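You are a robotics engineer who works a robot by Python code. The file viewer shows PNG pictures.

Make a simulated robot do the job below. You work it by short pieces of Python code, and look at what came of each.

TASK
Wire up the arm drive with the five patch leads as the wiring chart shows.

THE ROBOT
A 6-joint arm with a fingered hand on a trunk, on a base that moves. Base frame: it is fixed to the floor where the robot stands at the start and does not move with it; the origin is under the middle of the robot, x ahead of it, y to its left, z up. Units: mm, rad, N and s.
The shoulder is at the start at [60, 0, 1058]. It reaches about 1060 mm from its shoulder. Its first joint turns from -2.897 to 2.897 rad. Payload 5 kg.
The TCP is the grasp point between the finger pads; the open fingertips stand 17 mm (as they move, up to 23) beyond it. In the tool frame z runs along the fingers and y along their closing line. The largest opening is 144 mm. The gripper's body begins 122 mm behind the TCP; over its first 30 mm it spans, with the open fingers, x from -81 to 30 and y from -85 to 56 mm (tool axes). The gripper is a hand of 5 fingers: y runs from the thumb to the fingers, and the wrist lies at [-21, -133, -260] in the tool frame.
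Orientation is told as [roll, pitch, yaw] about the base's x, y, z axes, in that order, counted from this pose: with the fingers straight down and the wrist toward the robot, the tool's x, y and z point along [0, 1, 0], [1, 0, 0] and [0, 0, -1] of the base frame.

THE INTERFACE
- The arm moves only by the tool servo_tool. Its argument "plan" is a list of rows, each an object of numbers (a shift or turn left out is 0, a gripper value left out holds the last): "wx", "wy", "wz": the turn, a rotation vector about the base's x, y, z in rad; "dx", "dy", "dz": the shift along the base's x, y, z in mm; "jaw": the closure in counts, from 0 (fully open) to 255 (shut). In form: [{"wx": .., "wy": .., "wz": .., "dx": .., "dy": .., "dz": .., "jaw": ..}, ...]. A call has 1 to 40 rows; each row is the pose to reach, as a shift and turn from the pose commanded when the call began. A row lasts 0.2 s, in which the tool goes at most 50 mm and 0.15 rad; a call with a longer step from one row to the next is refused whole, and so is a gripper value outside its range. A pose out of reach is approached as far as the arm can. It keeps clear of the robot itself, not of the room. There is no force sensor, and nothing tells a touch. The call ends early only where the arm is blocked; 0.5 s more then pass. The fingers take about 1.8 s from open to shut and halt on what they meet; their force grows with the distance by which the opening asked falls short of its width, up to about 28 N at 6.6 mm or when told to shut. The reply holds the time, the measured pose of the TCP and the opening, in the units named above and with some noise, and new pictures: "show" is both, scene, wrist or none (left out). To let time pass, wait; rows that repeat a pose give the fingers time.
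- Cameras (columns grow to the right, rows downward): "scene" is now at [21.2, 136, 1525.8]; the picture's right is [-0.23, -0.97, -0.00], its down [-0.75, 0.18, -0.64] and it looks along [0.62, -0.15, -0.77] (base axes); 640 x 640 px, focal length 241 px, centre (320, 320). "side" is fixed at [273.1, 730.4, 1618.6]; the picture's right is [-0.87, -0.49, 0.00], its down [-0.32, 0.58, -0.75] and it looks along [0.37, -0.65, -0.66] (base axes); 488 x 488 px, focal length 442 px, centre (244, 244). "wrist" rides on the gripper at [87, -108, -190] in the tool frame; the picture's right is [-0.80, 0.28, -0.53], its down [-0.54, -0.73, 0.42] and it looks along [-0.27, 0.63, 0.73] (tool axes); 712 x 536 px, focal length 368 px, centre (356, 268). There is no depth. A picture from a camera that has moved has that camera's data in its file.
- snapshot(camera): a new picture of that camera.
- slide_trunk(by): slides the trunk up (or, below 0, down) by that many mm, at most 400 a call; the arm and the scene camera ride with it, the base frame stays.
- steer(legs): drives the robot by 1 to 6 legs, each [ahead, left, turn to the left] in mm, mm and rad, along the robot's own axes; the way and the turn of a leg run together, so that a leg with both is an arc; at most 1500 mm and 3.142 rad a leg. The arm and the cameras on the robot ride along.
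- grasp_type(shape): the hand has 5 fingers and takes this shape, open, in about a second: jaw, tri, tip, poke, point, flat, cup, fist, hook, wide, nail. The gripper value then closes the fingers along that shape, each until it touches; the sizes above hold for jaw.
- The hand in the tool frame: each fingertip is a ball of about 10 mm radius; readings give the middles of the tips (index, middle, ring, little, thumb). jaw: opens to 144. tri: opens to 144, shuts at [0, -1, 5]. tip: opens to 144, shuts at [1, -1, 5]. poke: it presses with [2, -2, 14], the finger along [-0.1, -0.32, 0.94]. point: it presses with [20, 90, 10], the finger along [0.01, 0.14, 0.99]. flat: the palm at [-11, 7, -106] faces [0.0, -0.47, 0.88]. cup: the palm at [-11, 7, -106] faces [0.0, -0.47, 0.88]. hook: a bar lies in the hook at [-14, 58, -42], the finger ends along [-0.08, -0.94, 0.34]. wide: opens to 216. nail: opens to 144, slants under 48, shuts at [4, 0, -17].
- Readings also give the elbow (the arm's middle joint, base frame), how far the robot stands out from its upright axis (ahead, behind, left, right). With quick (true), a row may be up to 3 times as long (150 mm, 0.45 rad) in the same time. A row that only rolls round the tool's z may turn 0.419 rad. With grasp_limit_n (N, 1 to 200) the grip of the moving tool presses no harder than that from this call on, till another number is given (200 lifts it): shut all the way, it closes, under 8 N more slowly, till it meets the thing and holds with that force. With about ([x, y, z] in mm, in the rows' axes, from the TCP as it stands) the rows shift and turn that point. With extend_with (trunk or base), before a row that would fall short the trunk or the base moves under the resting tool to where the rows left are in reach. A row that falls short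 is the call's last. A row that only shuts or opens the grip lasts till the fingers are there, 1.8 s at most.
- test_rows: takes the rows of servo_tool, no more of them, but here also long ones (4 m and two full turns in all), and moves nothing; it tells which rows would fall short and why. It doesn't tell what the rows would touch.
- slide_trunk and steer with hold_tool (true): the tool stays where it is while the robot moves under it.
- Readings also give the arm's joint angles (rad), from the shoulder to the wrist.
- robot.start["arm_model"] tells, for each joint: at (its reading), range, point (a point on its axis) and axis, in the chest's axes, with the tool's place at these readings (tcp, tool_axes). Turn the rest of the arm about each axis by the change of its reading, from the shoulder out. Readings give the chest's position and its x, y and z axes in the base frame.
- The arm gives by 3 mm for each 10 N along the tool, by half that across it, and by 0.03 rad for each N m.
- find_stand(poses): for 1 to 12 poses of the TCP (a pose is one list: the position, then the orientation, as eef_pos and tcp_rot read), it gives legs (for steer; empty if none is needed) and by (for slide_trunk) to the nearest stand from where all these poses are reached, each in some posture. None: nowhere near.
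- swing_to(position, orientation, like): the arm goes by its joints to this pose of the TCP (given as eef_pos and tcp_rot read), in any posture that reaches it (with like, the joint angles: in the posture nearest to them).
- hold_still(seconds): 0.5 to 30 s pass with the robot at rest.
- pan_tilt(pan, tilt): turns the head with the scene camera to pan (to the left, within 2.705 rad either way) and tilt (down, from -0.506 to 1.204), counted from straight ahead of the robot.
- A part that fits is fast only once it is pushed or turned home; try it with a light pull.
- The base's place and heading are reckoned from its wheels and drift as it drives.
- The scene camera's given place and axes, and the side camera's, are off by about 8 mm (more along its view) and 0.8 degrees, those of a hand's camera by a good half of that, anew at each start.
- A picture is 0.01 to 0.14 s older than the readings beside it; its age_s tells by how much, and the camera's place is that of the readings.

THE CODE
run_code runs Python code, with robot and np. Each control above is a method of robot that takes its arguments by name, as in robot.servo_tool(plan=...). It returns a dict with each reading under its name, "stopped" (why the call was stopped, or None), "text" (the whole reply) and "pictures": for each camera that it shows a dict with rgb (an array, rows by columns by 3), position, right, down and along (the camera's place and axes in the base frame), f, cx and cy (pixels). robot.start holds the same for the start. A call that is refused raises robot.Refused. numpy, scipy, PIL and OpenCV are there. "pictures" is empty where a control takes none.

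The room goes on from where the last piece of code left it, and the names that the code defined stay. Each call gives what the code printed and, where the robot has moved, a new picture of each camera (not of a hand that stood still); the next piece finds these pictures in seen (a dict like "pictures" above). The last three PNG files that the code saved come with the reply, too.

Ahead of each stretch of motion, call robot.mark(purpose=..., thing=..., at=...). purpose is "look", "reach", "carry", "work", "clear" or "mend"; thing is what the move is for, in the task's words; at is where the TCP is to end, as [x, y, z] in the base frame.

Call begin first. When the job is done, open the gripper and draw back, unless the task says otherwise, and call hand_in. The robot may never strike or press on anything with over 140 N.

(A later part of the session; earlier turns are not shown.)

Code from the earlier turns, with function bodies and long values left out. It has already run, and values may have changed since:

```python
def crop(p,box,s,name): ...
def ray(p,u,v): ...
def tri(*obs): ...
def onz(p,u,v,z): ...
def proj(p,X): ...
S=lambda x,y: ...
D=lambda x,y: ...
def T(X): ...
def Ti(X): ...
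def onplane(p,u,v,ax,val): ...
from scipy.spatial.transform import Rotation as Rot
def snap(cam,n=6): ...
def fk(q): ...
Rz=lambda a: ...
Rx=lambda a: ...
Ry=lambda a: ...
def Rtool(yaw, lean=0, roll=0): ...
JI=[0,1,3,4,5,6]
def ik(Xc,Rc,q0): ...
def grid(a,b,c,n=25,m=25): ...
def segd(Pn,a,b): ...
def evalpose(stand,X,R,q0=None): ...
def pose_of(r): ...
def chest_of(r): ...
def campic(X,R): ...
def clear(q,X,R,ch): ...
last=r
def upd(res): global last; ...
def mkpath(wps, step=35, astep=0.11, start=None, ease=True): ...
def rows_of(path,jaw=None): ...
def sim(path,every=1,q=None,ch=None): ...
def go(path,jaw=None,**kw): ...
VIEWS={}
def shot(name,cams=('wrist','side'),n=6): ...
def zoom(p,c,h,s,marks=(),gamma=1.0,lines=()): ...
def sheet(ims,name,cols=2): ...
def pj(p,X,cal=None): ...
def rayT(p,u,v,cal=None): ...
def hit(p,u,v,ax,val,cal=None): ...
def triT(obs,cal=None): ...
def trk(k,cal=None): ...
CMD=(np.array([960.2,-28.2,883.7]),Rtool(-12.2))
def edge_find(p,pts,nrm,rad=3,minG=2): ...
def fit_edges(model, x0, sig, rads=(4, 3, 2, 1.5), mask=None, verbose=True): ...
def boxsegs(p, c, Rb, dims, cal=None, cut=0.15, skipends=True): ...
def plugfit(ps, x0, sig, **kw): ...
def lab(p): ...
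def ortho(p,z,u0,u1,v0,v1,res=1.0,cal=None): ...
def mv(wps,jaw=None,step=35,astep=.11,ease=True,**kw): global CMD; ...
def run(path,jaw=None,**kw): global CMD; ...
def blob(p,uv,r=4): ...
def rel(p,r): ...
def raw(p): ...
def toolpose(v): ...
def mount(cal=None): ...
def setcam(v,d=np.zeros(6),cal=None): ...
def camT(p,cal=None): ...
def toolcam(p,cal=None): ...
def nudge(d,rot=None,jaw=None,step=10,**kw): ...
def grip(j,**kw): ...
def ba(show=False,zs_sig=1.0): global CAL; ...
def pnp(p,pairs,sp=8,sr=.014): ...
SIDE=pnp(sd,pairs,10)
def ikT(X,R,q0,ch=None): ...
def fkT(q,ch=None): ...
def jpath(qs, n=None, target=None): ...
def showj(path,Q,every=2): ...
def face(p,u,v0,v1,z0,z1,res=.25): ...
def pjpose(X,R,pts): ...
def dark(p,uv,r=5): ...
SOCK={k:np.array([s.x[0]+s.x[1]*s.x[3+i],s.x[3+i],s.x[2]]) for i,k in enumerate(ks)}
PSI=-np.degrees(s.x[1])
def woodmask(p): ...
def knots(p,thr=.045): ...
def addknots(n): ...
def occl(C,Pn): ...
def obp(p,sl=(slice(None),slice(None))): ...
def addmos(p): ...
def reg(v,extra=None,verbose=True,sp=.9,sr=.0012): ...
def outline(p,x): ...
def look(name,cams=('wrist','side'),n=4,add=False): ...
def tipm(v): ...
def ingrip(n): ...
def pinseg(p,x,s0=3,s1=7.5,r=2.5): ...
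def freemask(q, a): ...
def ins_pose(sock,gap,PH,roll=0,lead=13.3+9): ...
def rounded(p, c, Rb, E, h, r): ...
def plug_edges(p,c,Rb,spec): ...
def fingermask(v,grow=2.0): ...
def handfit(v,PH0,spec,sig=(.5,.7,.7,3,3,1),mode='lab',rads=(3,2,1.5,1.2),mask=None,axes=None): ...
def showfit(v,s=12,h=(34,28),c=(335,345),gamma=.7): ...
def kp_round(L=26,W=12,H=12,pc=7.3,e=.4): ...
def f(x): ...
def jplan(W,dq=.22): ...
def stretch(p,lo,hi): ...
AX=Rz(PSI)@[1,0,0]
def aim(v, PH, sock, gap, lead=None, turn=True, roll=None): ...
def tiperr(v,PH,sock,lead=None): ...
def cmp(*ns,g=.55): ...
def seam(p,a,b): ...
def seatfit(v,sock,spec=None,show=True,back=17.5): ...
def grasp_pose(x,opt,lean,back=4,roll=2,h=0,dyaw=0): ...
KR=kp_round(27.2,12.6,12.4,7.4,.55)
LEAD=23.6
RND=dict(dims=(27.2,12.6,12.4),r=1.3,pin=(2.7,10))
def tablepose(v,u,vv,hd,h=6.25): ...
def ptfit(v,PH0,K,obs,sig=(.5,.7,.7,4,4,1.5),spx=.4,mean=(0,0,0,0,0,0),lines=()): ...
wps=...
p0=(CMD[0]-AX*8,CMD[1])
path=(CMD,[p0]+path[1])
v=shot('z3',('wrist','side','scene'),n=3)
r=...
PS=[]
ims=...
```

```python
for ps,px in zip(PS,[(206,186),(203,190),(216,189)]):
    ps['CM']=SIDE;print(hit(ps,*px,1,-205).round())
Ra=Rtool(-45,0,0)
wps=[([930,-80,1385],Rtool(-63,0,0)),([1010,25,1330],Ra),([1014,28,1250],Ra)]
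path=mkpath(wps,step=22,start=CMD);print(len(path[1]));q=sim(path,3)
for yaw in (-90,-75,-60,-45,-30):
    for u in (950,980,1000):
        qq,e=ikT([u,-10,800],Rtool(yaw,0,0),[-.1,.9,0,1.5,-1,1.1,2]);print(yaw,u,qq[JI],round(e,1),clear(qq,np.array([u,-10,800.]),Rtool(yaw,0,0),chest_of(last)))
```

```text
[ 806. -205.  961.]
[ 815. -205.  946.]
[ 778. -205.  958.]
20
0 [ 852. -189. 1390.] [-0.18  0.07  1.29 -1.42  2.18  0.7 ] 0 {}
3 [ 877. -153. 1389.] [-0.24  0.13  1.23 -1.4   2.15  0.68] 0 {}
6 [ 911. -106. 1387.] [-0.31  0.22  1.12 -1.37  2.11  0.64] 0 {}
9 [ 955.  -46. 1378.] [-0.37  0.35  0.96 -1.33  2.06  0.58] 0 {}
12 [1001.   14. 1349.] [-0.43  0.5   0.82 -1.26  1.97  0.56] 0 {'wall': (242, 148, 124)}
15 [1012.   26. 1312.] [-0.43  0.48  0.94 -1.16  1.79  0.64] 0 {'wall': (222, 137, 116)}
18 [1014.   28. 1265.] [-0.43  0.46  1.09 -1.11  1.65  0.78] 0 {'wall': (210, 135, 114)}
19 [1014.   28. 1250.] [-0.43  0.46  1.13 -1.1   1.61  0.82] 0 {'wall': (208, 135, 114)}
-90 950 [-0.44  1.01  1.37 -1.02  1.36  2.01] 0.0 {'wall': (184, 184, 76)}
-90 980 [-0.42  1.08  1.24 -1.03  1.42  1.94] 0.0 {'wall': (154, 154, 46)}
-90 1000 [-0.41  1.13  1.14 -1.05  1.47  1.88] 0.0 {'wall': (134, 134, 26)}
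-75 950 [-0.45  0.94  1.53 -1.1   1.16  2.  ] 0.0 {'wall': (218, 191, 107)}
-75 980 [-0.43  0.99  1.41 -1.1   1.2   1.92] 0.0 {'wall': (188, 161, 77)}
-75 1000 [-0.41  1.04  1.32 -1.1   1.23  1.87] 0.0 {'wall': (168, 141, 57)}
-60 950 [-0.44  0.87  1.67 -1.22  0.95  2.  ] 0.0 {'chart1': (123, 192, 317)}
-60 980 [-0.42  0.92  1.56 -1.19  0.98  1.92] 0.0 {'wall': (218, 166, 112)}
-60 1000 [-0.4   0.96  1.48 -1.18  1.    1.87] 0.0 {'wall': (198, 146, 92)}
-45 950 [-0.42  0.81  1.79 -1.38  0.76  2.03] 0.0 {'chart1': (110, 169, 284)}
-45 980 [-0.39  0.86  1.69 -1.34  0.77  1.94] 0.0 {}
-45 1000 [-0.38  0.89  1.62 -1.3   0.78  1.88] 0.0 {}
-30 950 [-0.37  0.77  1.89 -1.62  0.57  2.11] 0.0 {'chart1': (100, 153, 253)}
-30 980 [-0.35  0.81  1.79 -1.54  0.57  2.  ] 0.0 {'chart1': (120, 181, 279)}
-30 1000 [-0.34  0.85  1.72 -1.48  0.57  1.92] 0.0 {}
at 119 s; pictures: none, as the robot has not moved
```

```python
Ra=Rtool(-45,8,-8)
wps=[([935,-80,1385],Rtool(-63,4,-4)),([1018,25,1335],Ra),([1027,30,1262],Ra),([992,14,1225],Ra),([930,-14,1182],Rtool(-55,5,-4)),([860,-48,1110],Rtool(-72,0,0))]
path=mkpath(wps,step=22,start=CMD);print(len(path[1]));q=sim(path,3)
robot.mark(purpose='mend',thing='white lead',at=list(map(float,Ti([860,-48,1110]))))
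run(path)
v=look('z4',('wrist','side'),n=3)
sheet([zoom(v['side'],(160,190),(110,110),4),zoom(v['wrist'],(250,380),(220,150),2)],'a.png')
```

```text
32
0 [ 853. -189. 1390.] [-0.18  0.07  1.3  -1.42  2.17  0.71] 0 {}
3 [ 877. -156. 1389.] [-0.25  0.1   1.26 -1.4   2.11  0.74] 0 {}
6 [ 906. -118. 1388.] [-0.31  0.15  1.22 -1.37  2.04  0.76] 0 {}
9 [ 941.  -72. 1384.] [-0.37  0.22  1.16 -1.33  1.94  0.78] 0 {}
12 [ 988.  -10. 1366.] [-0.44  0.32  1.08 -1.27  1.79  0.83] 0 {}
15 [1020.   26. 1328.] [-0.46  0.34  1.16 -1.18  1.54  0.94] 0 {}
18 [1024.   29. 1253.] [-0.46  0.35  1.34 -1.16  1.38  1.14] 0 {}
21 [ 972.    5. 1210.] [-0.47  0.23  1.6  -1.17  1.33  1.28] 0 {}
24 [ 927.  -16. 1179.] [-0.47  0.18  1.71 -1.16  1.41  1.35] 0 {}
27 [ 894.  -31. 1148.] [-0.47  0.18  1.77 -1.15  1.49  1.43] 0 {}
30 [ 868.  -44. 1120.] [-0.46  0.19  1.82 -1.13  1.53  1.5 ] 0 {}
31 [ 860.  -48. 1110.] [-0.46  0.19  1.84 -1.12  1.54  1.52] 0 {}
t 126.4 stop None X [ 861.9  -46.2 1108.9] rpy [  0.3  -0.1 -71.8] w 8.7 tips [3.1, 13.3, 5.2] [1.2, -14.0, 4.2] q [-0.457, 0.19, 0.0, 1.84, -1.117, 1.532, 1.525] chestz 1177.7
   err [ 1.9  1.8 -1.1] [ 0.03 -0.29  0.15]
reg d [-0.14  0.49 -0.28] [-0.01  0.01 -0.04] sd [0.21 0.2  0.1 ] ncc 0.92 n 33329 TCP [ 861.64  -46.3  1109.53]
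at 127 s; pictures: scene, wrist, side, a.png
```

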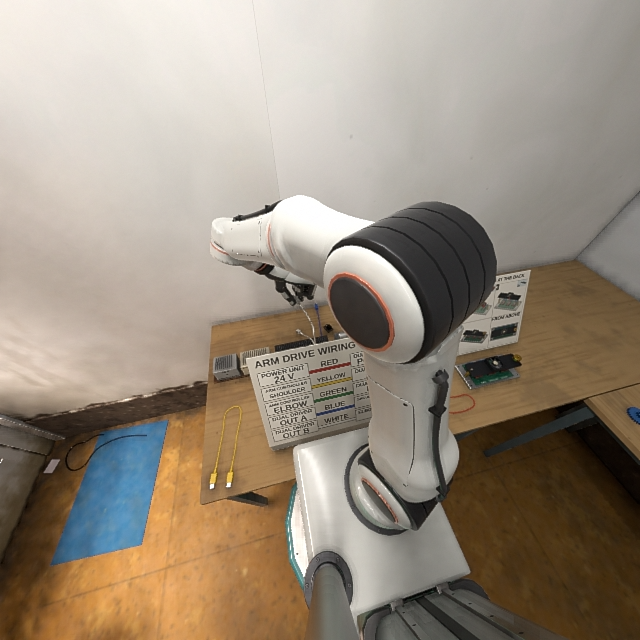

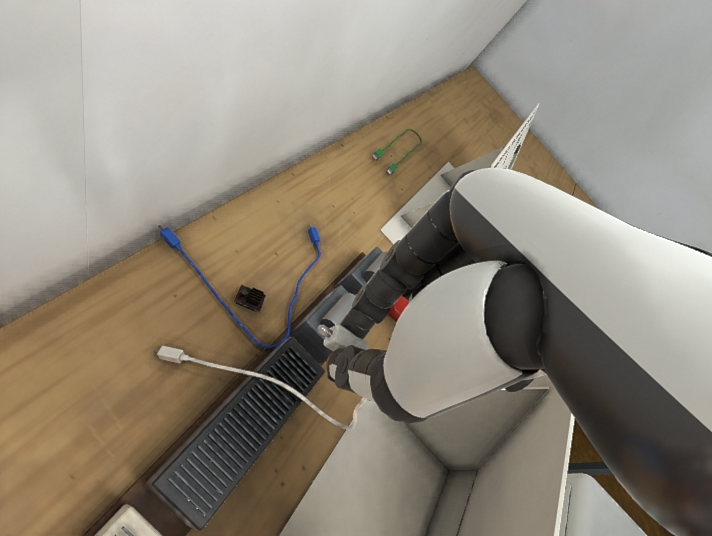

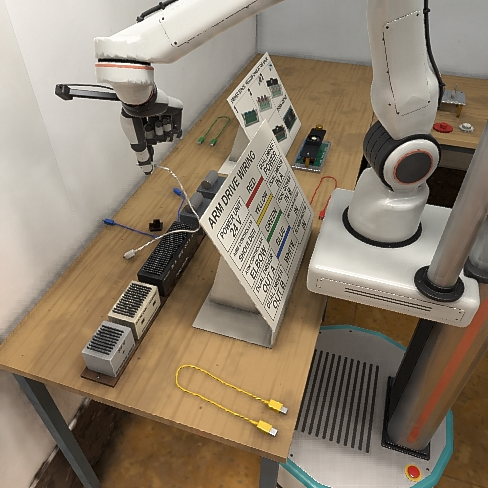

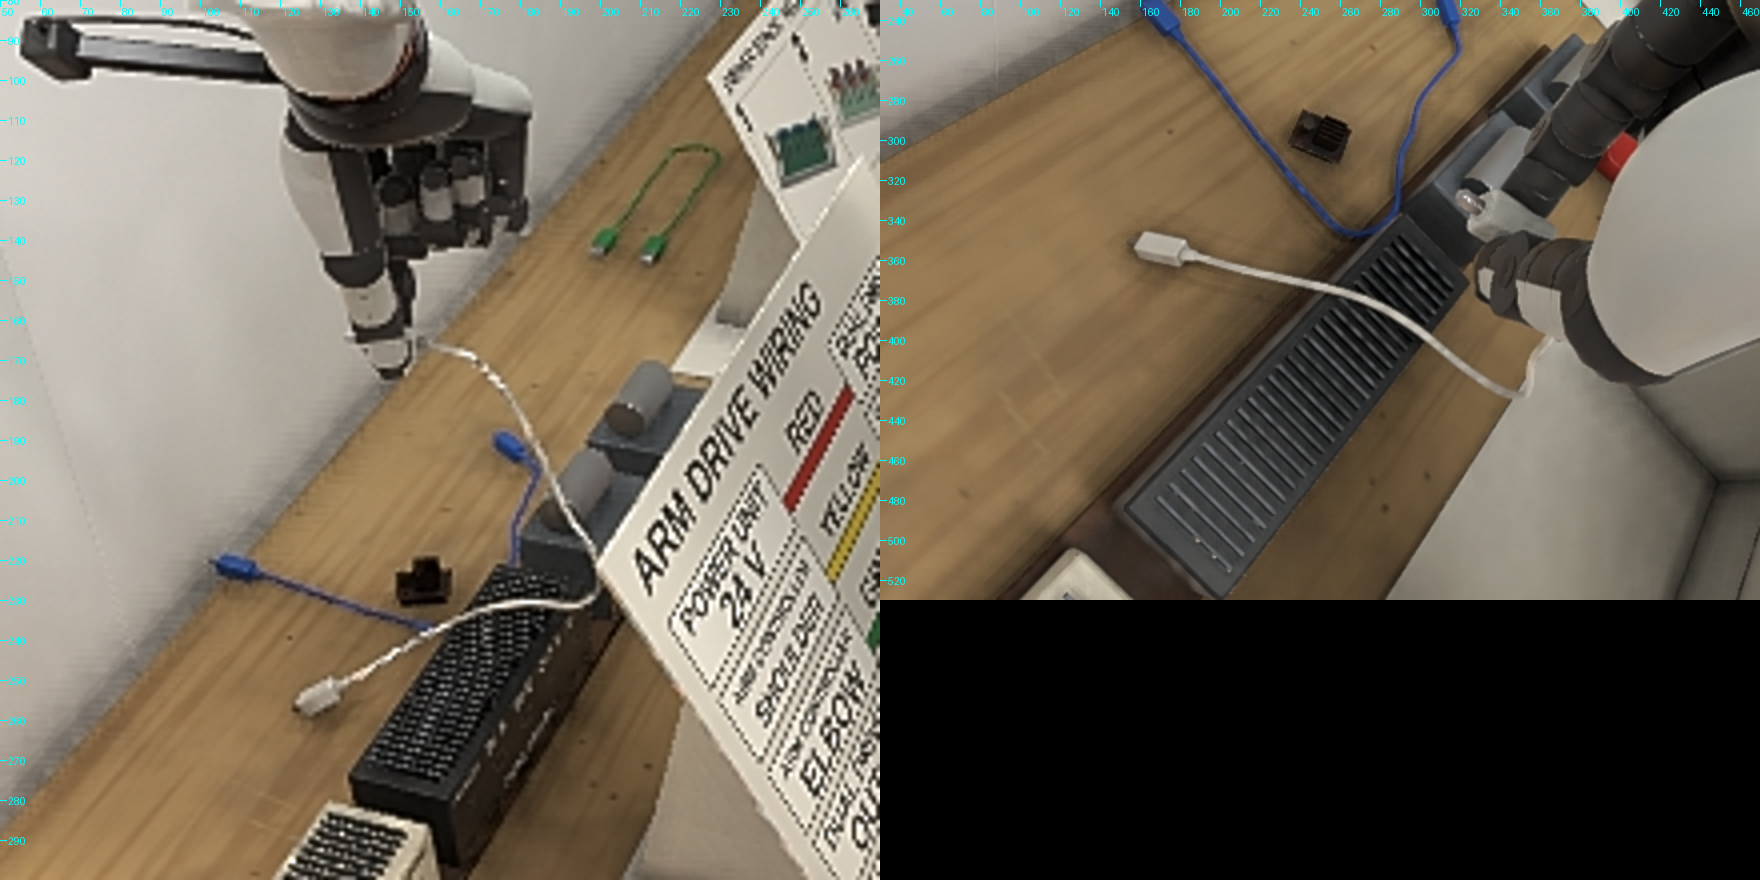

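```python
def curve3(pa,la,pb,lb,n=12):
    def dens(l,m):
        l=np.array(l,float);s=np.r_[0,np.cumsum(np.linalg.norm(np.diff(l,axis=0),axis=1))];t=np.linspace(0,s[-1],m);return np.c_[np.interp(t,s,l[:,0]),np.interp(t,s,l[:,1])]
    A=dens(la,n);B=dens(lb,300);out=[]
    for a in A:
        o1,d1=rayT(pa,*a);best=[]
        for b in B:
            o2,d2=rayT(pb,*b);nn=np.cross(d1,d2);best.append(abs((o2-o1)@nn)/np.linalg.norm(nn))
        k=int(np.argmin(best));out.append(np.r_[triT([(pa,*a),(pb,*B[k])]),best[k]])
    return np.array(out)
v=VIEWS['z4']
print(curve3(v['wrist'],[(186,358),(225,366),(262,374),(290,385),(320,407),(349,427)],v['side'],[(135,251),(147,243),(160,236),(172,232),(185,231),(195,230),(199,226),(197,217),(188,203),(180,185)]).round(1))
print('plug',triT([(v['wrist'],171,354),(v['side'],129.5,253.5)]),hit(v['wrist'],171,354,2,806.4))
cmp('z2','z3','z4')
print(KR,RND,LEAD)
```

```text
[[947.4 -48.4 828.4   0.2]
 [931.3 -54.6 841.6   0.2]
 [915.5 -60.9 854.3   0.4]
 [899.8 -67.7 864.5   0.5]
 [883.9 -74.9 874.5   0.4]
 [867.8 -82.2 880.6   0.1]
 [850.6 -87.5 887.2   0.3]
 [832.2 -92.5 890.1   0.2]
 [813.9 -93.2 896.3   0. ]
 [795.9 -94.  902.6   0.3]
 [782.2 -89.6 920.    0.4]
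 [776.  -77.6 954.4   0.2]]
plug [964.03 -41.9  818.2 ] [964.83 -45.51 806.4 ]
{'tip': [20.6, 0, 0], 'base': [14.6, 0, 0], 'TFF': [13.049999999999999, -5.75, 5.65], 'TFN': [13.049999999999999, 5.75, 5.65], 'BFN': [13.049999999999999, 5.75, -5.65], 'TRF': [-13.049999999999999, -5.75, 5.65], 'TRN': [-13.049999999999999, 5.75, 5.65], 'BRN': [-13.049999999999999, 5.75, -5.65], 'BFF': [13.049999999999999, -5.75, -5.65]} {'dims': (27.2, 12.6, 12.4), 'r': 1.3, 'pin': (2.7, 10)} 23.6
at 127 s; pictures: a.png
```

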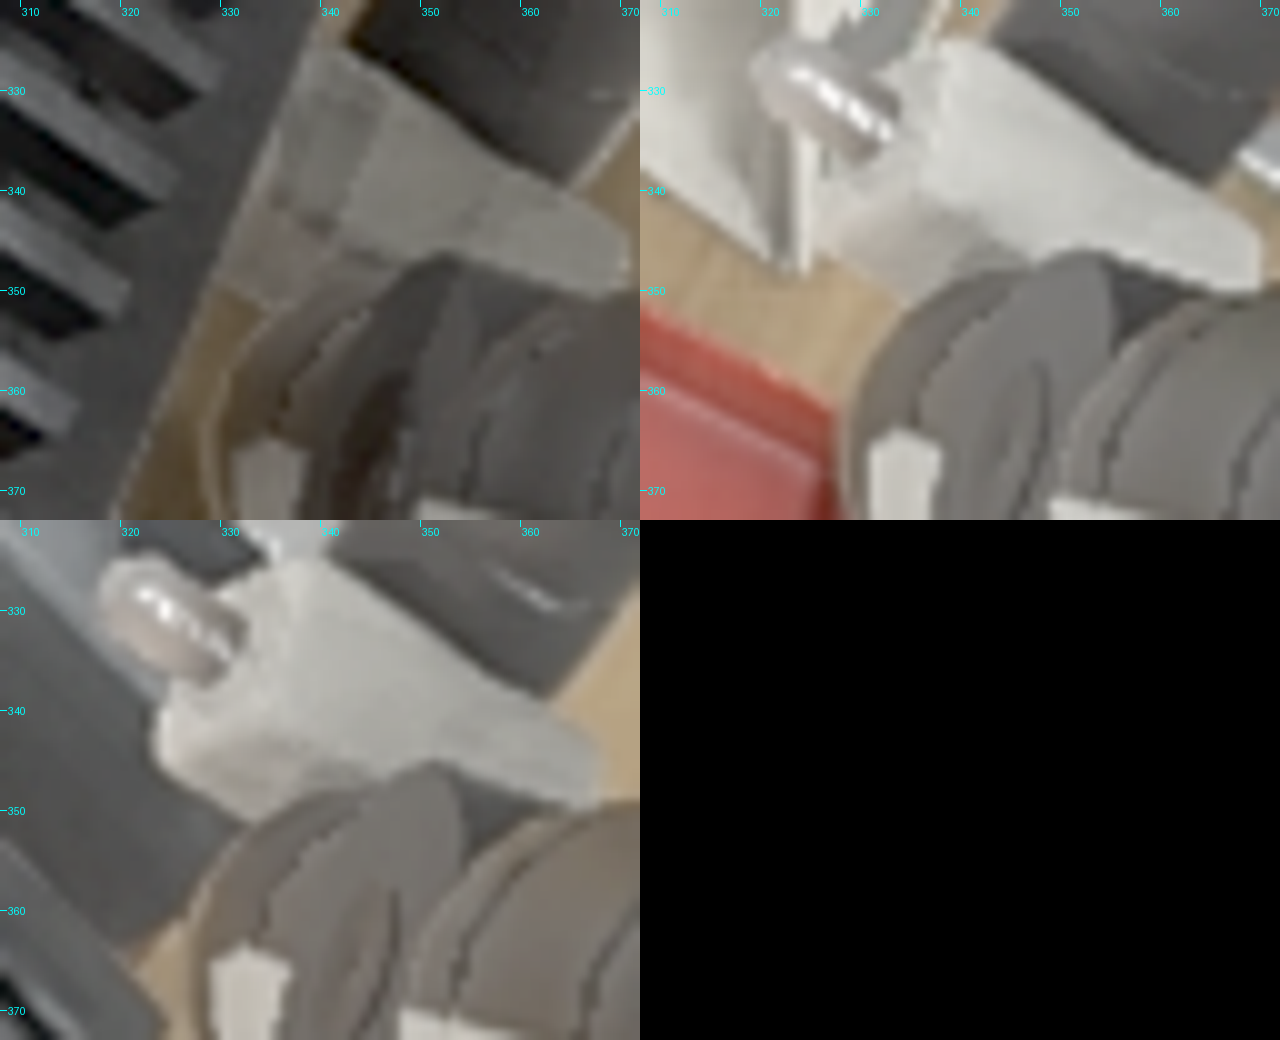

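```python
X0,Rz0=VIEWS['z0']['tp']
PHs=(Rz0.T@(SOCK['outB']-AX*18.5-X0),Rz0.T@Rz(PSI));print(PHs)
R1=Rtool(-87,-5,-1)
wps=[([805,-75,1010],Rtool(-82,-3,0)),([773,-112,905],R1),([768.5,-127,847.3],R1)]
path=mkpath(wps,step=28,start=CMD);sim(path,3)
robot.mark(purpose='carry',thing='white lead to DRIVER OUT B',at=list(map(float,Ti([790,-125,847]))))
run(path)
v=look('z5',('wrist','side'),n=5)
p=toolcam(v['wrist']);v['marks']=[pj(p,PHs[0]+PHs[1]@KR[k]) for k in ('tip','base','TFF','TFN','BFN','TRF')]
cmp('z5','z3','z4')
```

```text
(array([ 3.1 , -1.17,  4.46]), array([[ 1.  ,  0.05, -0.08],
       [ 0.05, -1.  ,  0.02],
       [-0.08, -0.02, -1.  ]]))
0 [ 851.  -51. 1097.] [-0.46  0.19  1.87 -1.11  1.53  1.56] 0 {}
3 [ 821.  -64. 1046.] [-0.45  0.22  1.97 -1.08  1.48  1.7 ] 0 {}
6 [790. -89. 971.] [-0.43  0.31  2.08 -1.04  1.36  1.89] 0 {'chart1': (142, 91, 197)}
9 [ 772. -114.  898.] [-0.39  0.44  2.13 -1.04  1.21  2.07] 0 {'chart1': (90, 82, 191)}
12 [ 768. -127.  847.] [-0.37  0.55  2.14 -1.07  1.09  2.19] 0 {'chart1': (67, 81, 205), 'rib1': (128, 122, 208)}
t 130.3 stop None X [ 769.7 -125.   846.5] rpy [ -4.6  -0.8 -86.9] w 8.8 tips [1.9, 13.6, 4.8] [2.2, -14.6, 3.8] q [-0.367, 0.552, 0.0, 2.14, -1.07, 1.086, 2.197] chestz 1177.7
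   err [ 1.2  2.  -0.8] [ 0.21 -0.35  0.06]
reg d [-0.03  0.89  0.21] [-0.01 -0.04  0.05] sd [0.06 0.1  0.11] ncc 0.91 n 17587 TCP [ 769.77 -125.28  846.7 ]
at 130 s; pictures: scene, wrist, side, a.png
```

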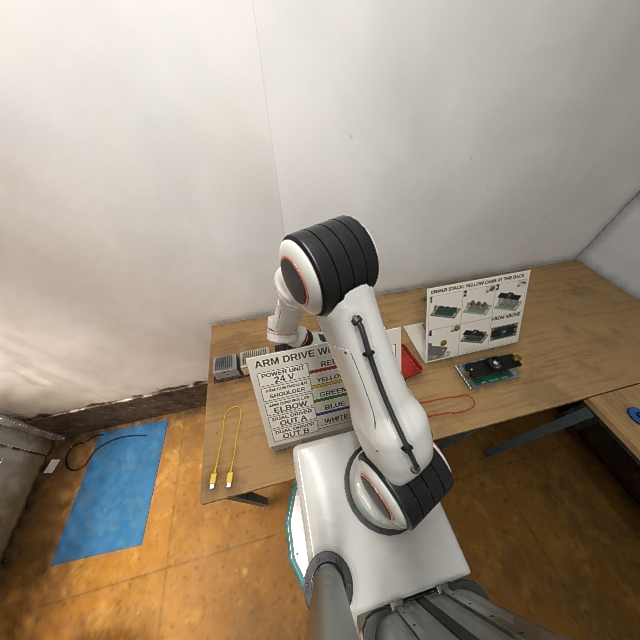

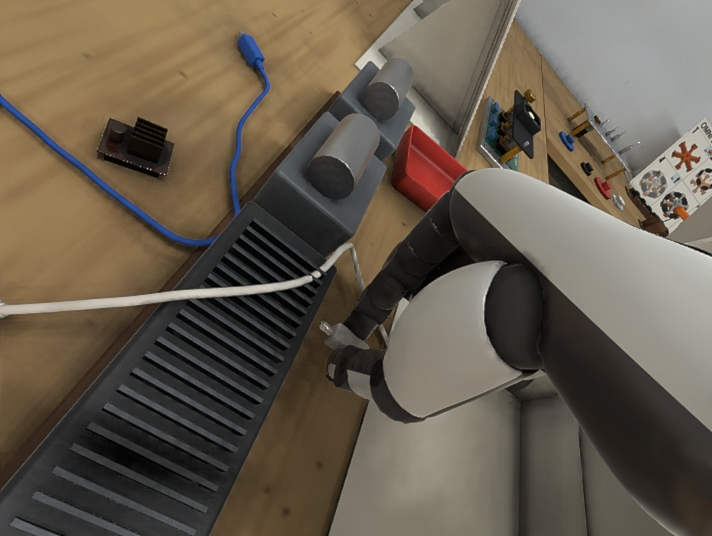

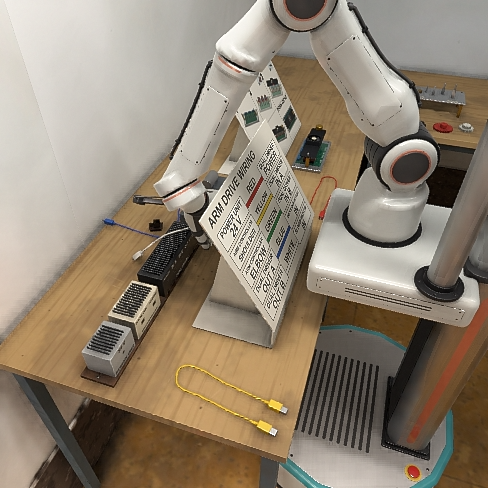

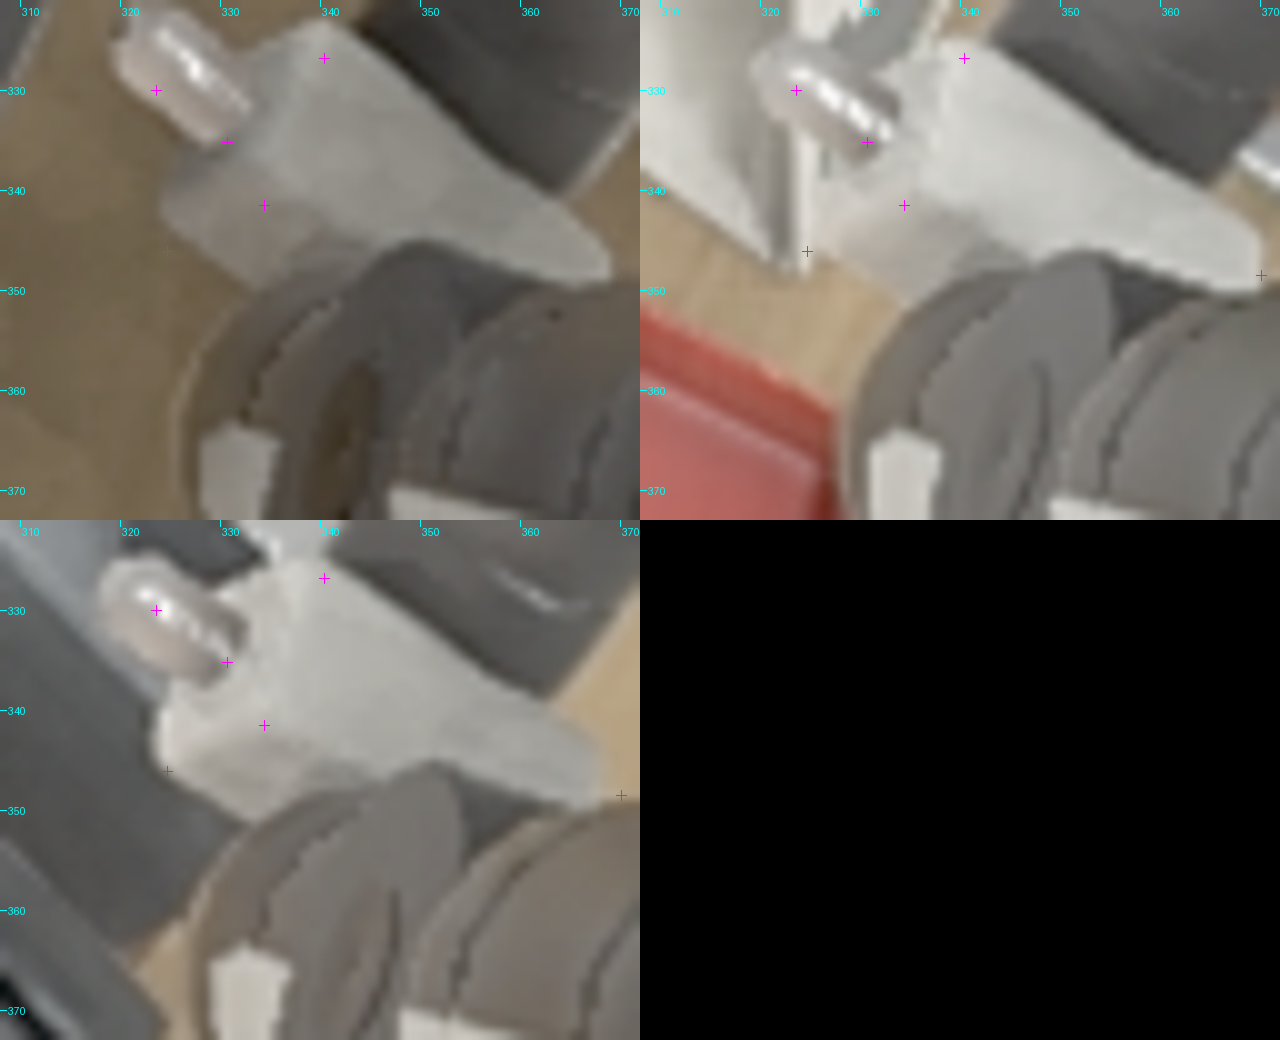

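```python
v=VIEWS['z5'];vv=shot('z5b',('wrist',),n=10)
ims=[zoom(vv['wrist'],(345,337),(30,22),16,gamma=.6),zoom(VIEWS['z3']['wrist'],(345,337),(30,22),16,gamma=1.3)]
sheet(ims,'a.png',cols=1)
```

```text
at 130 s; pictures: a.png
```

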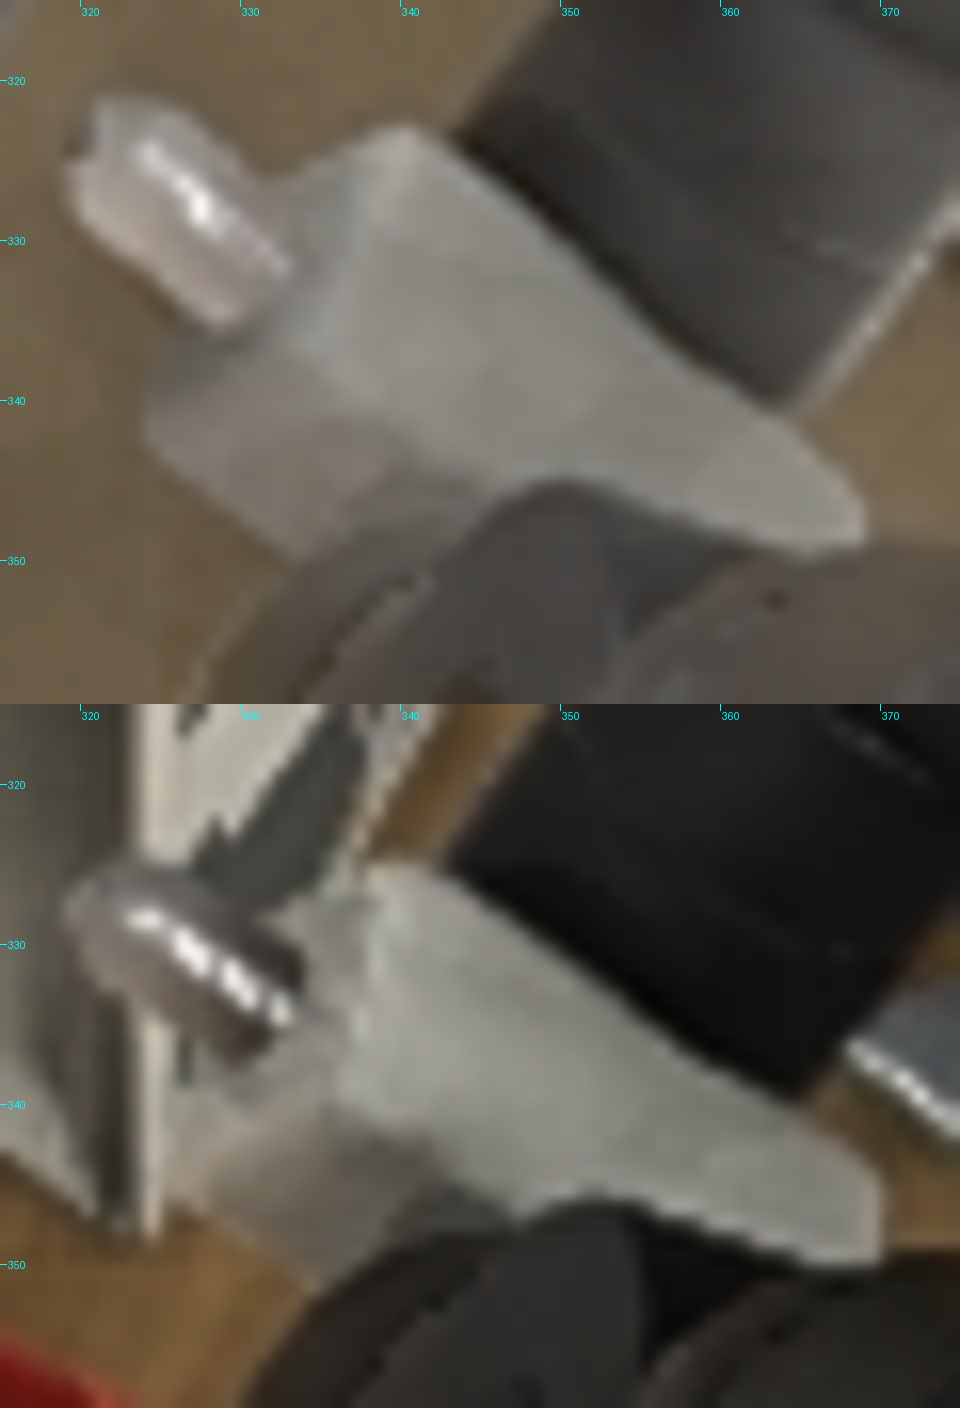

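```python
v=VIEWS['z5'];p=toolcam(v['wrist'])
ref={'tip':(322,328.3),'base':(331.2,334.7),'TFF':(339.8,325.3),'TRF':(369.8,344.5),'BFN':(325,345),'TFN':(335.5,340.5)}
now={'tip':(322.3,324.8),'base':(330.7,332.8),'TFF':(340.3,323.2),'TRF':(368.7,346.5),'BFN':(324.3,342.3),'TFN':(334.2,337.7)}
obs={k:pj(p,PHs[0]+PHs[1]@KR[k])+np.array(now[k])-ref[k] for k in ref}
PH=ptfit(v,PHs,KR,obs,sig=(1.5,.7,1.0,8,6,3),mean=(.8,0,0,0,0,0))
print(tiperr(v,PH,SOCK['outB']))
PH2=handfit(v,PH,RND,sig=(1,.7,.8,5,5,3));print(tiperr(v,PH2,SOCK['outB']),v['tp'][1]@PH2[1][:,0])
PHr=handfit(VIEWS['z3'],PHs,RND,sig=(1,.7,.8,5,5,3))
sheet([showfit(v),showfit(VIEWS['z3'])],'a.png')
tg=aim(v,PH,SOCK['outB'],2)
```

```text
ptfit [ 0.8   0.15 -0.1  -6.6  -0.5  -0.14] res [-0.1  0.3  0.3 -0.5 -0.1  0.5  0.1 -0.1 -0.3 -0.1  0.1 -0.1]
[-14.35  -2.92  -0.37]
fit [ 1.71 -1.38  0.29  8.99  8.5   3.37] n 29 med px 0.1
[-12.92  -0.8    3.4 ] [0.99 0.05 0.14]
fit [ 1.84 -2.05  0.02  8.62 -2.28 -4.2 ] n 26 med px 0.27
tip now [-14.35  -2.92  -0.37] axis [ 0.99 -0.11 -0.01] move [12.35 -0.2   0.07] [ 0.01 -0.65  6.58]
at 130 s; pictures: a.png
```

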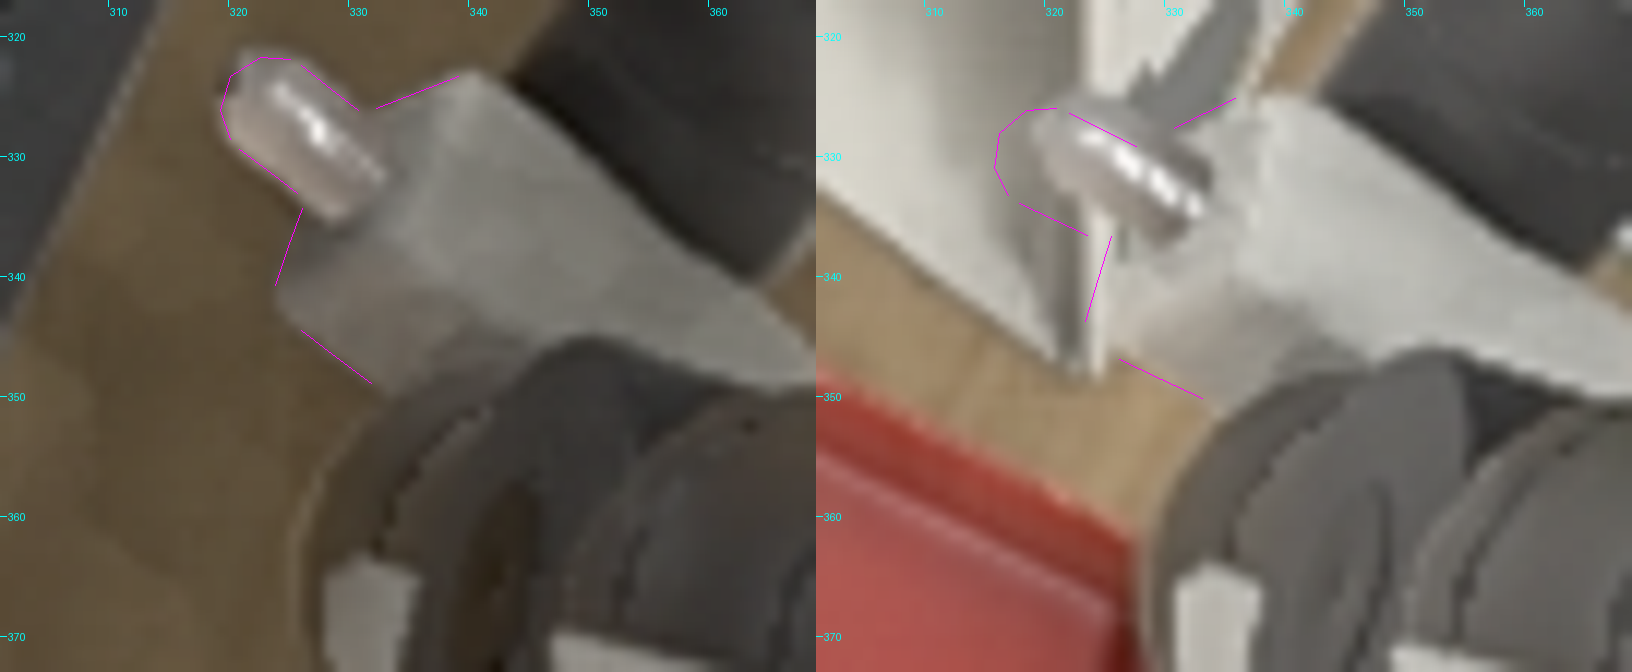

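```python
tg=aim(v,PH,SOCK['outB'],3)
path=mkpath([tg],step=6,astep=.05,start=CMD);sim(path)
```

```text
tip now [-14.35  -2.92  -0.37] axis [ 0.99 -0.11 -0.01] move [11.35 -0.21  0.07] [ 0.01 -0.65  6.58]
0 [ 772. -127.  847.] [-0.37  0.55  2.15 -1.09  1.08  2.19] 0 {'chart1': (65, 78, 203), 'rib1': (126, 120, 206)}
1 [ 776. -127.  847.] [-0.37  0.54  2.16 -1.12  1.06  2.19] 0 {'chart1': (63, 76, 202), 'rib1': (124, 119, 204)}
2 [ 780. -127.  847.] [-0.37  0.54  2.16 -1.14  1.04  2.19] 0 {'chart1': (61, 74, 200), 'rib1': (122, 118, 202)}
at 130 s; pictures: none, as the robot has not moved
```

```python
def aim2(v,PH,sock,gap,lead=None,frac=1.0,droll=0):
    lead=LEAD if lead is None else lead;X,R=v['tp'];tip=PH[0]+PH[1][:,0]*lead;a=R@PH[1][:,0]
    dR=Rot.from_rotvec(AX*np.radians(droll)).as_matrix()@Rot.from_rotvec(frac*np.cross(a,AX)).as_matrix()
    Xn=sock-AX*gap-dR@R@tip
    print('tip now',X+R@tip-sock,'axis',a,'move',Xn-X,np.degrees(Rot.from_matrix(dR).as_rotvec()))
    return CMD[0]+Xn-X,dR@CMD[1]
for dr in (-5,0,5,10):
    tg=aim2(v,PH,SOCK['outB'],3,frac=.9,droll=dr);sim(mkpath([tg],step=60,astep=.5,start=CMD),5)
```

```text
tip now [-14.35  -2.92  -0.37] axis [ 0.99 -0.11 -0.01] move [11.33  0.52  0.21] [-4.99 -0.37  5.95]
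0 [ 780. -126.  848.] [-0.42  0.59  2.12 -1.19  1.15  2.21] 0 {'chart1': (58, 79, 207), 'rib1': (116, 111, 199)}
tip now [-14.35  -2.92  -0.37] axis [ 0.99 -0.11 -0.01] move [11.33  0.1   0.1 ] [ 0.01 -0.58  5.93]
0 [ 780. -127.  847.] [-0.37  0.54  2.16 -1.13  1.04  2.19] 0 {'chart1': (62, 75, 202), 'rib1': (123, 119, 203)}
tip now [-14.35  -2.92  -0.37] axis [ 0.99 -0.11 -0.01] move [11.34 -0.31 -0.05] [ 5.   -0.79  5.9 ]
0 [ 780. -127.  847.] [-0.32  0.5   2.19 -1.07  0.94  2.15] 0 {'chart1': (66, 75, 197)}
tip now [-14.35  -2.92  -0.37] axis [ 0.99 -0.11 -0.01] move [11.34 -0.71 -0.23] [10.   -1.    5.86]
0 [ 774. -127.  847.] [-0.32  0.51  2.18 -1.04  0.97  2.15] 0 {'chart1': (68, 77, 199)}
1 [ 780. -128.  847.] [-0.26  0.47  2.21 -1.    0.84  2.1 ] 0 {'chart1': (70, 75, 194)}
at 130 s; pictures: none, as the robot has not moved
```

```python
tg=aim2(v,PH,SOCK['outB'],3,frac=.9,droll=5)
mv([tg],step=5,astep=.05)
v=look('z6',('wrist',),n=5);print(tiperr(v,PH,SOCK['outB']))
cmp('z5','z6')
```

```text
tip now [-14.35  -2.92  -0.37] axis [ 0.99 -0.11 -0.01] move [11.34 -0.31 -0.05] [ 5.   -0.79  5.9 ]
t 131.5 stop None X [ 780.9 -127.6  846.4] rpy [ -3.4   4.  -80.8] w 8.8 tips [1.9, 13.6, 4.8] [2.2, -14.6, 3.8] q [-0.318, 0.501, 0.0, 2.189, -1.073, 0.939, 2.155] chestz 1177.7
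   err [ 1.1 -0.3 -0.9] [ 0.1  -0.23  0.18]
reg d [-1.33  0.98 -0.43] [-0.17 -0.06 -0.08] sd [0.06 0.05 0.1 ] ncc 0.92 n 20395 TCP [ 779.43 -126.04  846.74]
[-4.68 -0.54  0.02]
at 132 s; pictures: scene, wrist, side, a.png
```

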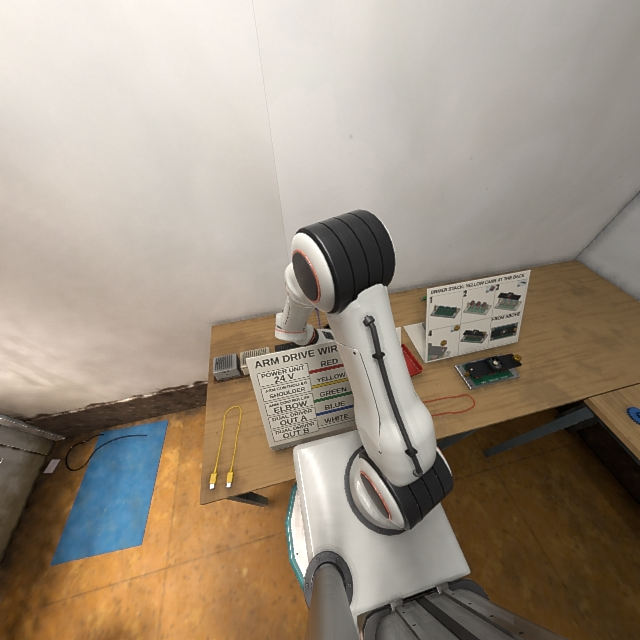

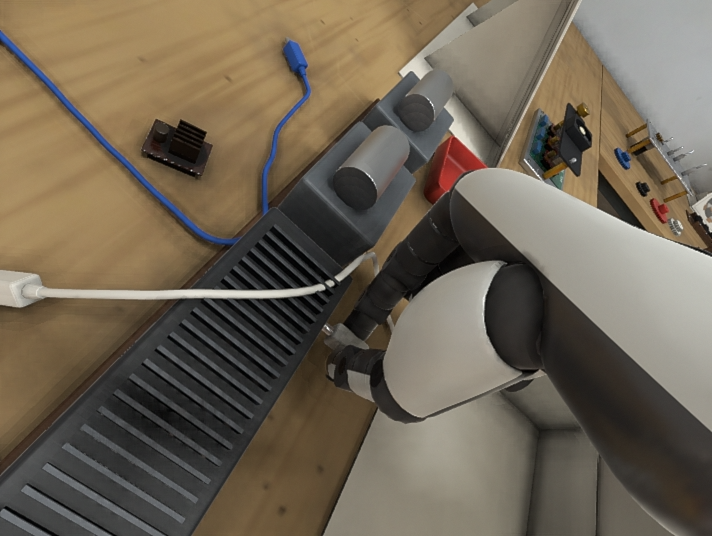

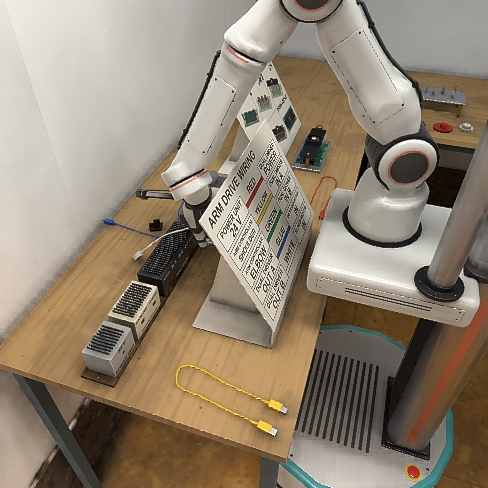

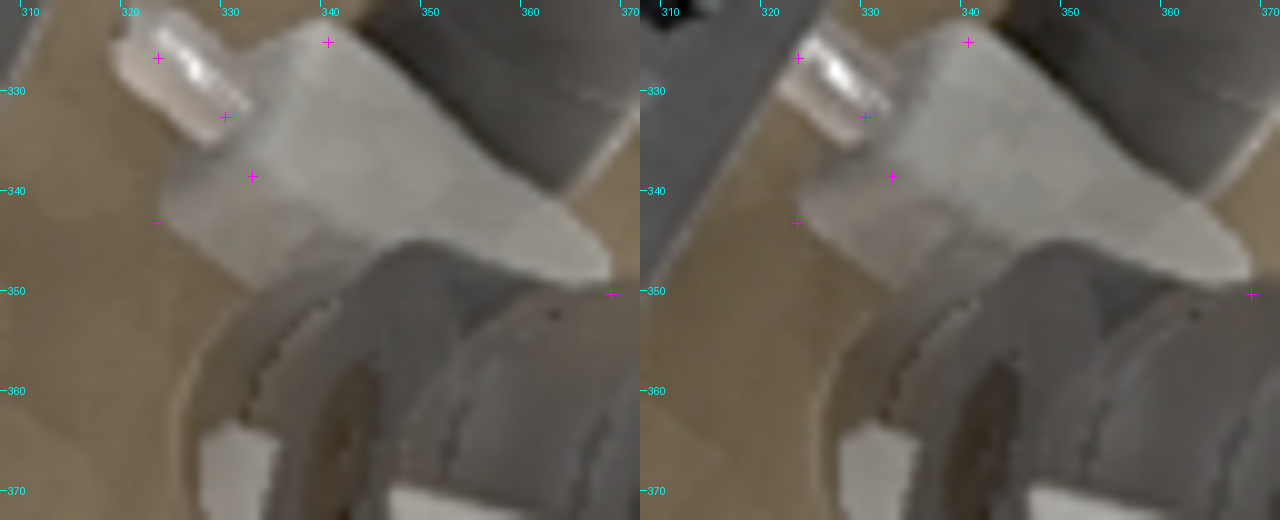

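```python
robot.mark(purpose='work',thing='white plug into DRIVER OUT B',at=list(map(float,Ti([789,-125.5,847]))))
nudge(AX*6.7+[0,.5,0],step=2)
v=look('z7',('wrist',),n=5);print(tiperr(v,PH,SOCK['outB']),v['tp'][0]-CMD[0])
cmp('z6','z7')
```

```text
t 132.7 stop None X [ 786.8 -127.1  845.8] rpy [ -3.6   3.8 -81.1] w 8.6 tips [1.8, 13.5, 4.7] [1.2, -13.3, 3.5] q [-0.312, 0.513, 0.0, 2.168, -1.073, 0.946, 2.147] chestz 1177.7
   err [ 0.3 -0.3 -1.5] [-0.09 -0.15 -0.1 ]
reg d [-0.84  1.    0.13] [-0.05 -0.09  0.04] sd [0.05 0.05 0.09] ncc 0.92 n 21852 TCP [ 786.25 -126.59  846.3 ]
[ 2.14 -1.15 -0.4 ] [-0.29  0.16 -0.95]
at 133 s; pictures: scene, wrist, side, a.png
```

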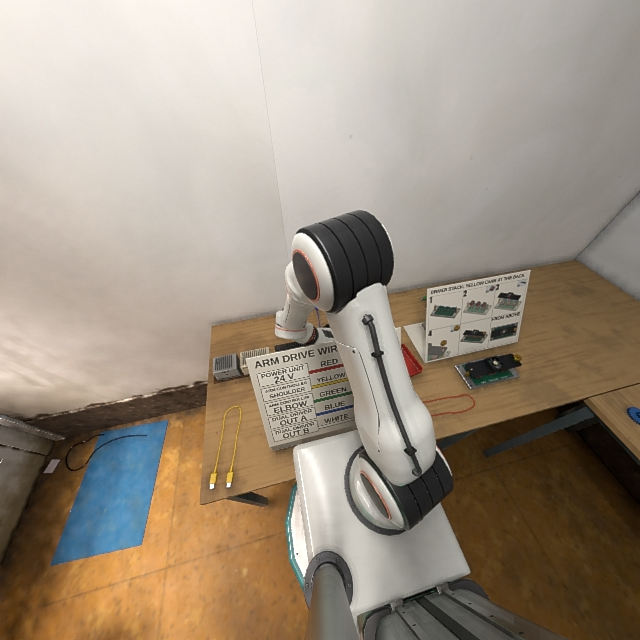

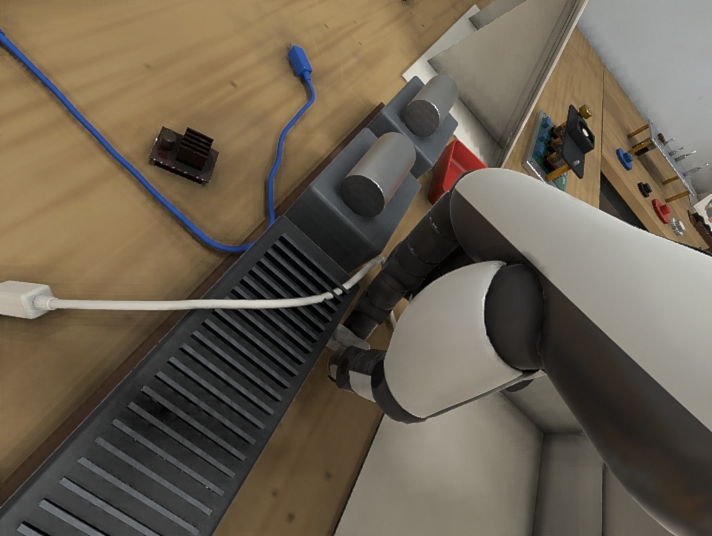

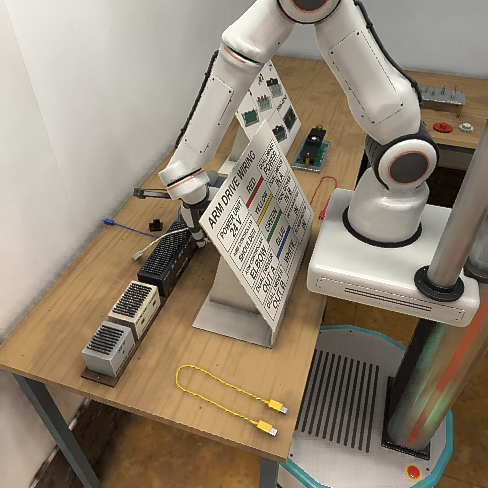

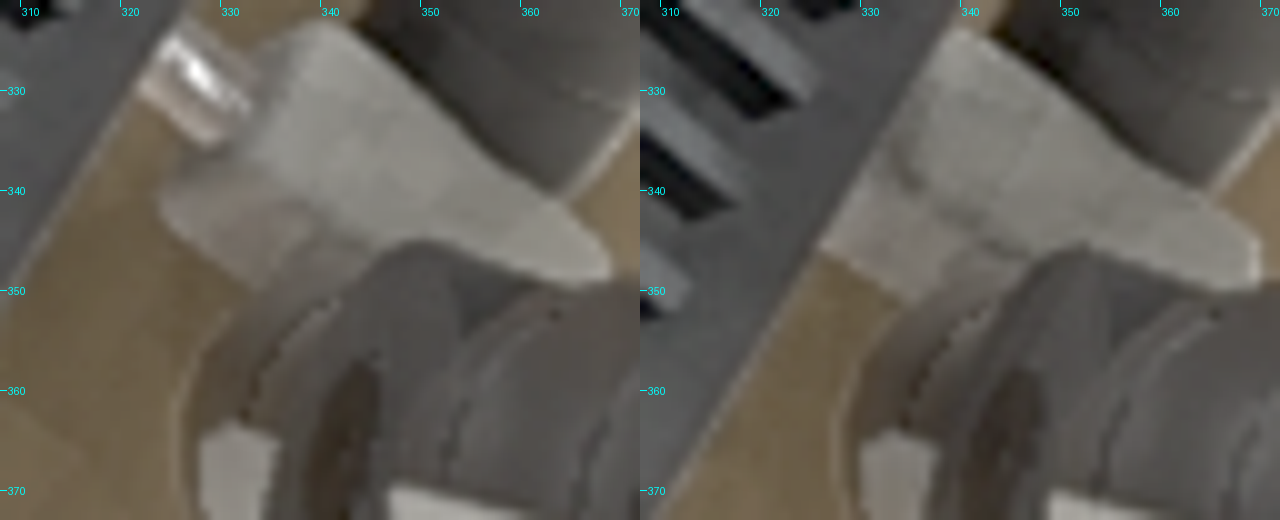

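```python
sheet([zoom(VIEWS[n]['wrist'],(345,337),(30,22),14,gamma=.55) for n in ('z7','z2','z0','z6')],'a.png',cols=2)
v=VIEWS['z7'];print(tiperr(v,PHs,SOCK['outB']),v['tp'][1]@PHs[1][:,0])
print(tiperr(VIEWS['z2'],PHs,SOCK['outB']))
```

```text
[1.23 1.29 0.12] [0.99 0.11 0.02]
[ 0.51 -0.09  0.05]
at 133 s; pictures: a.png
```

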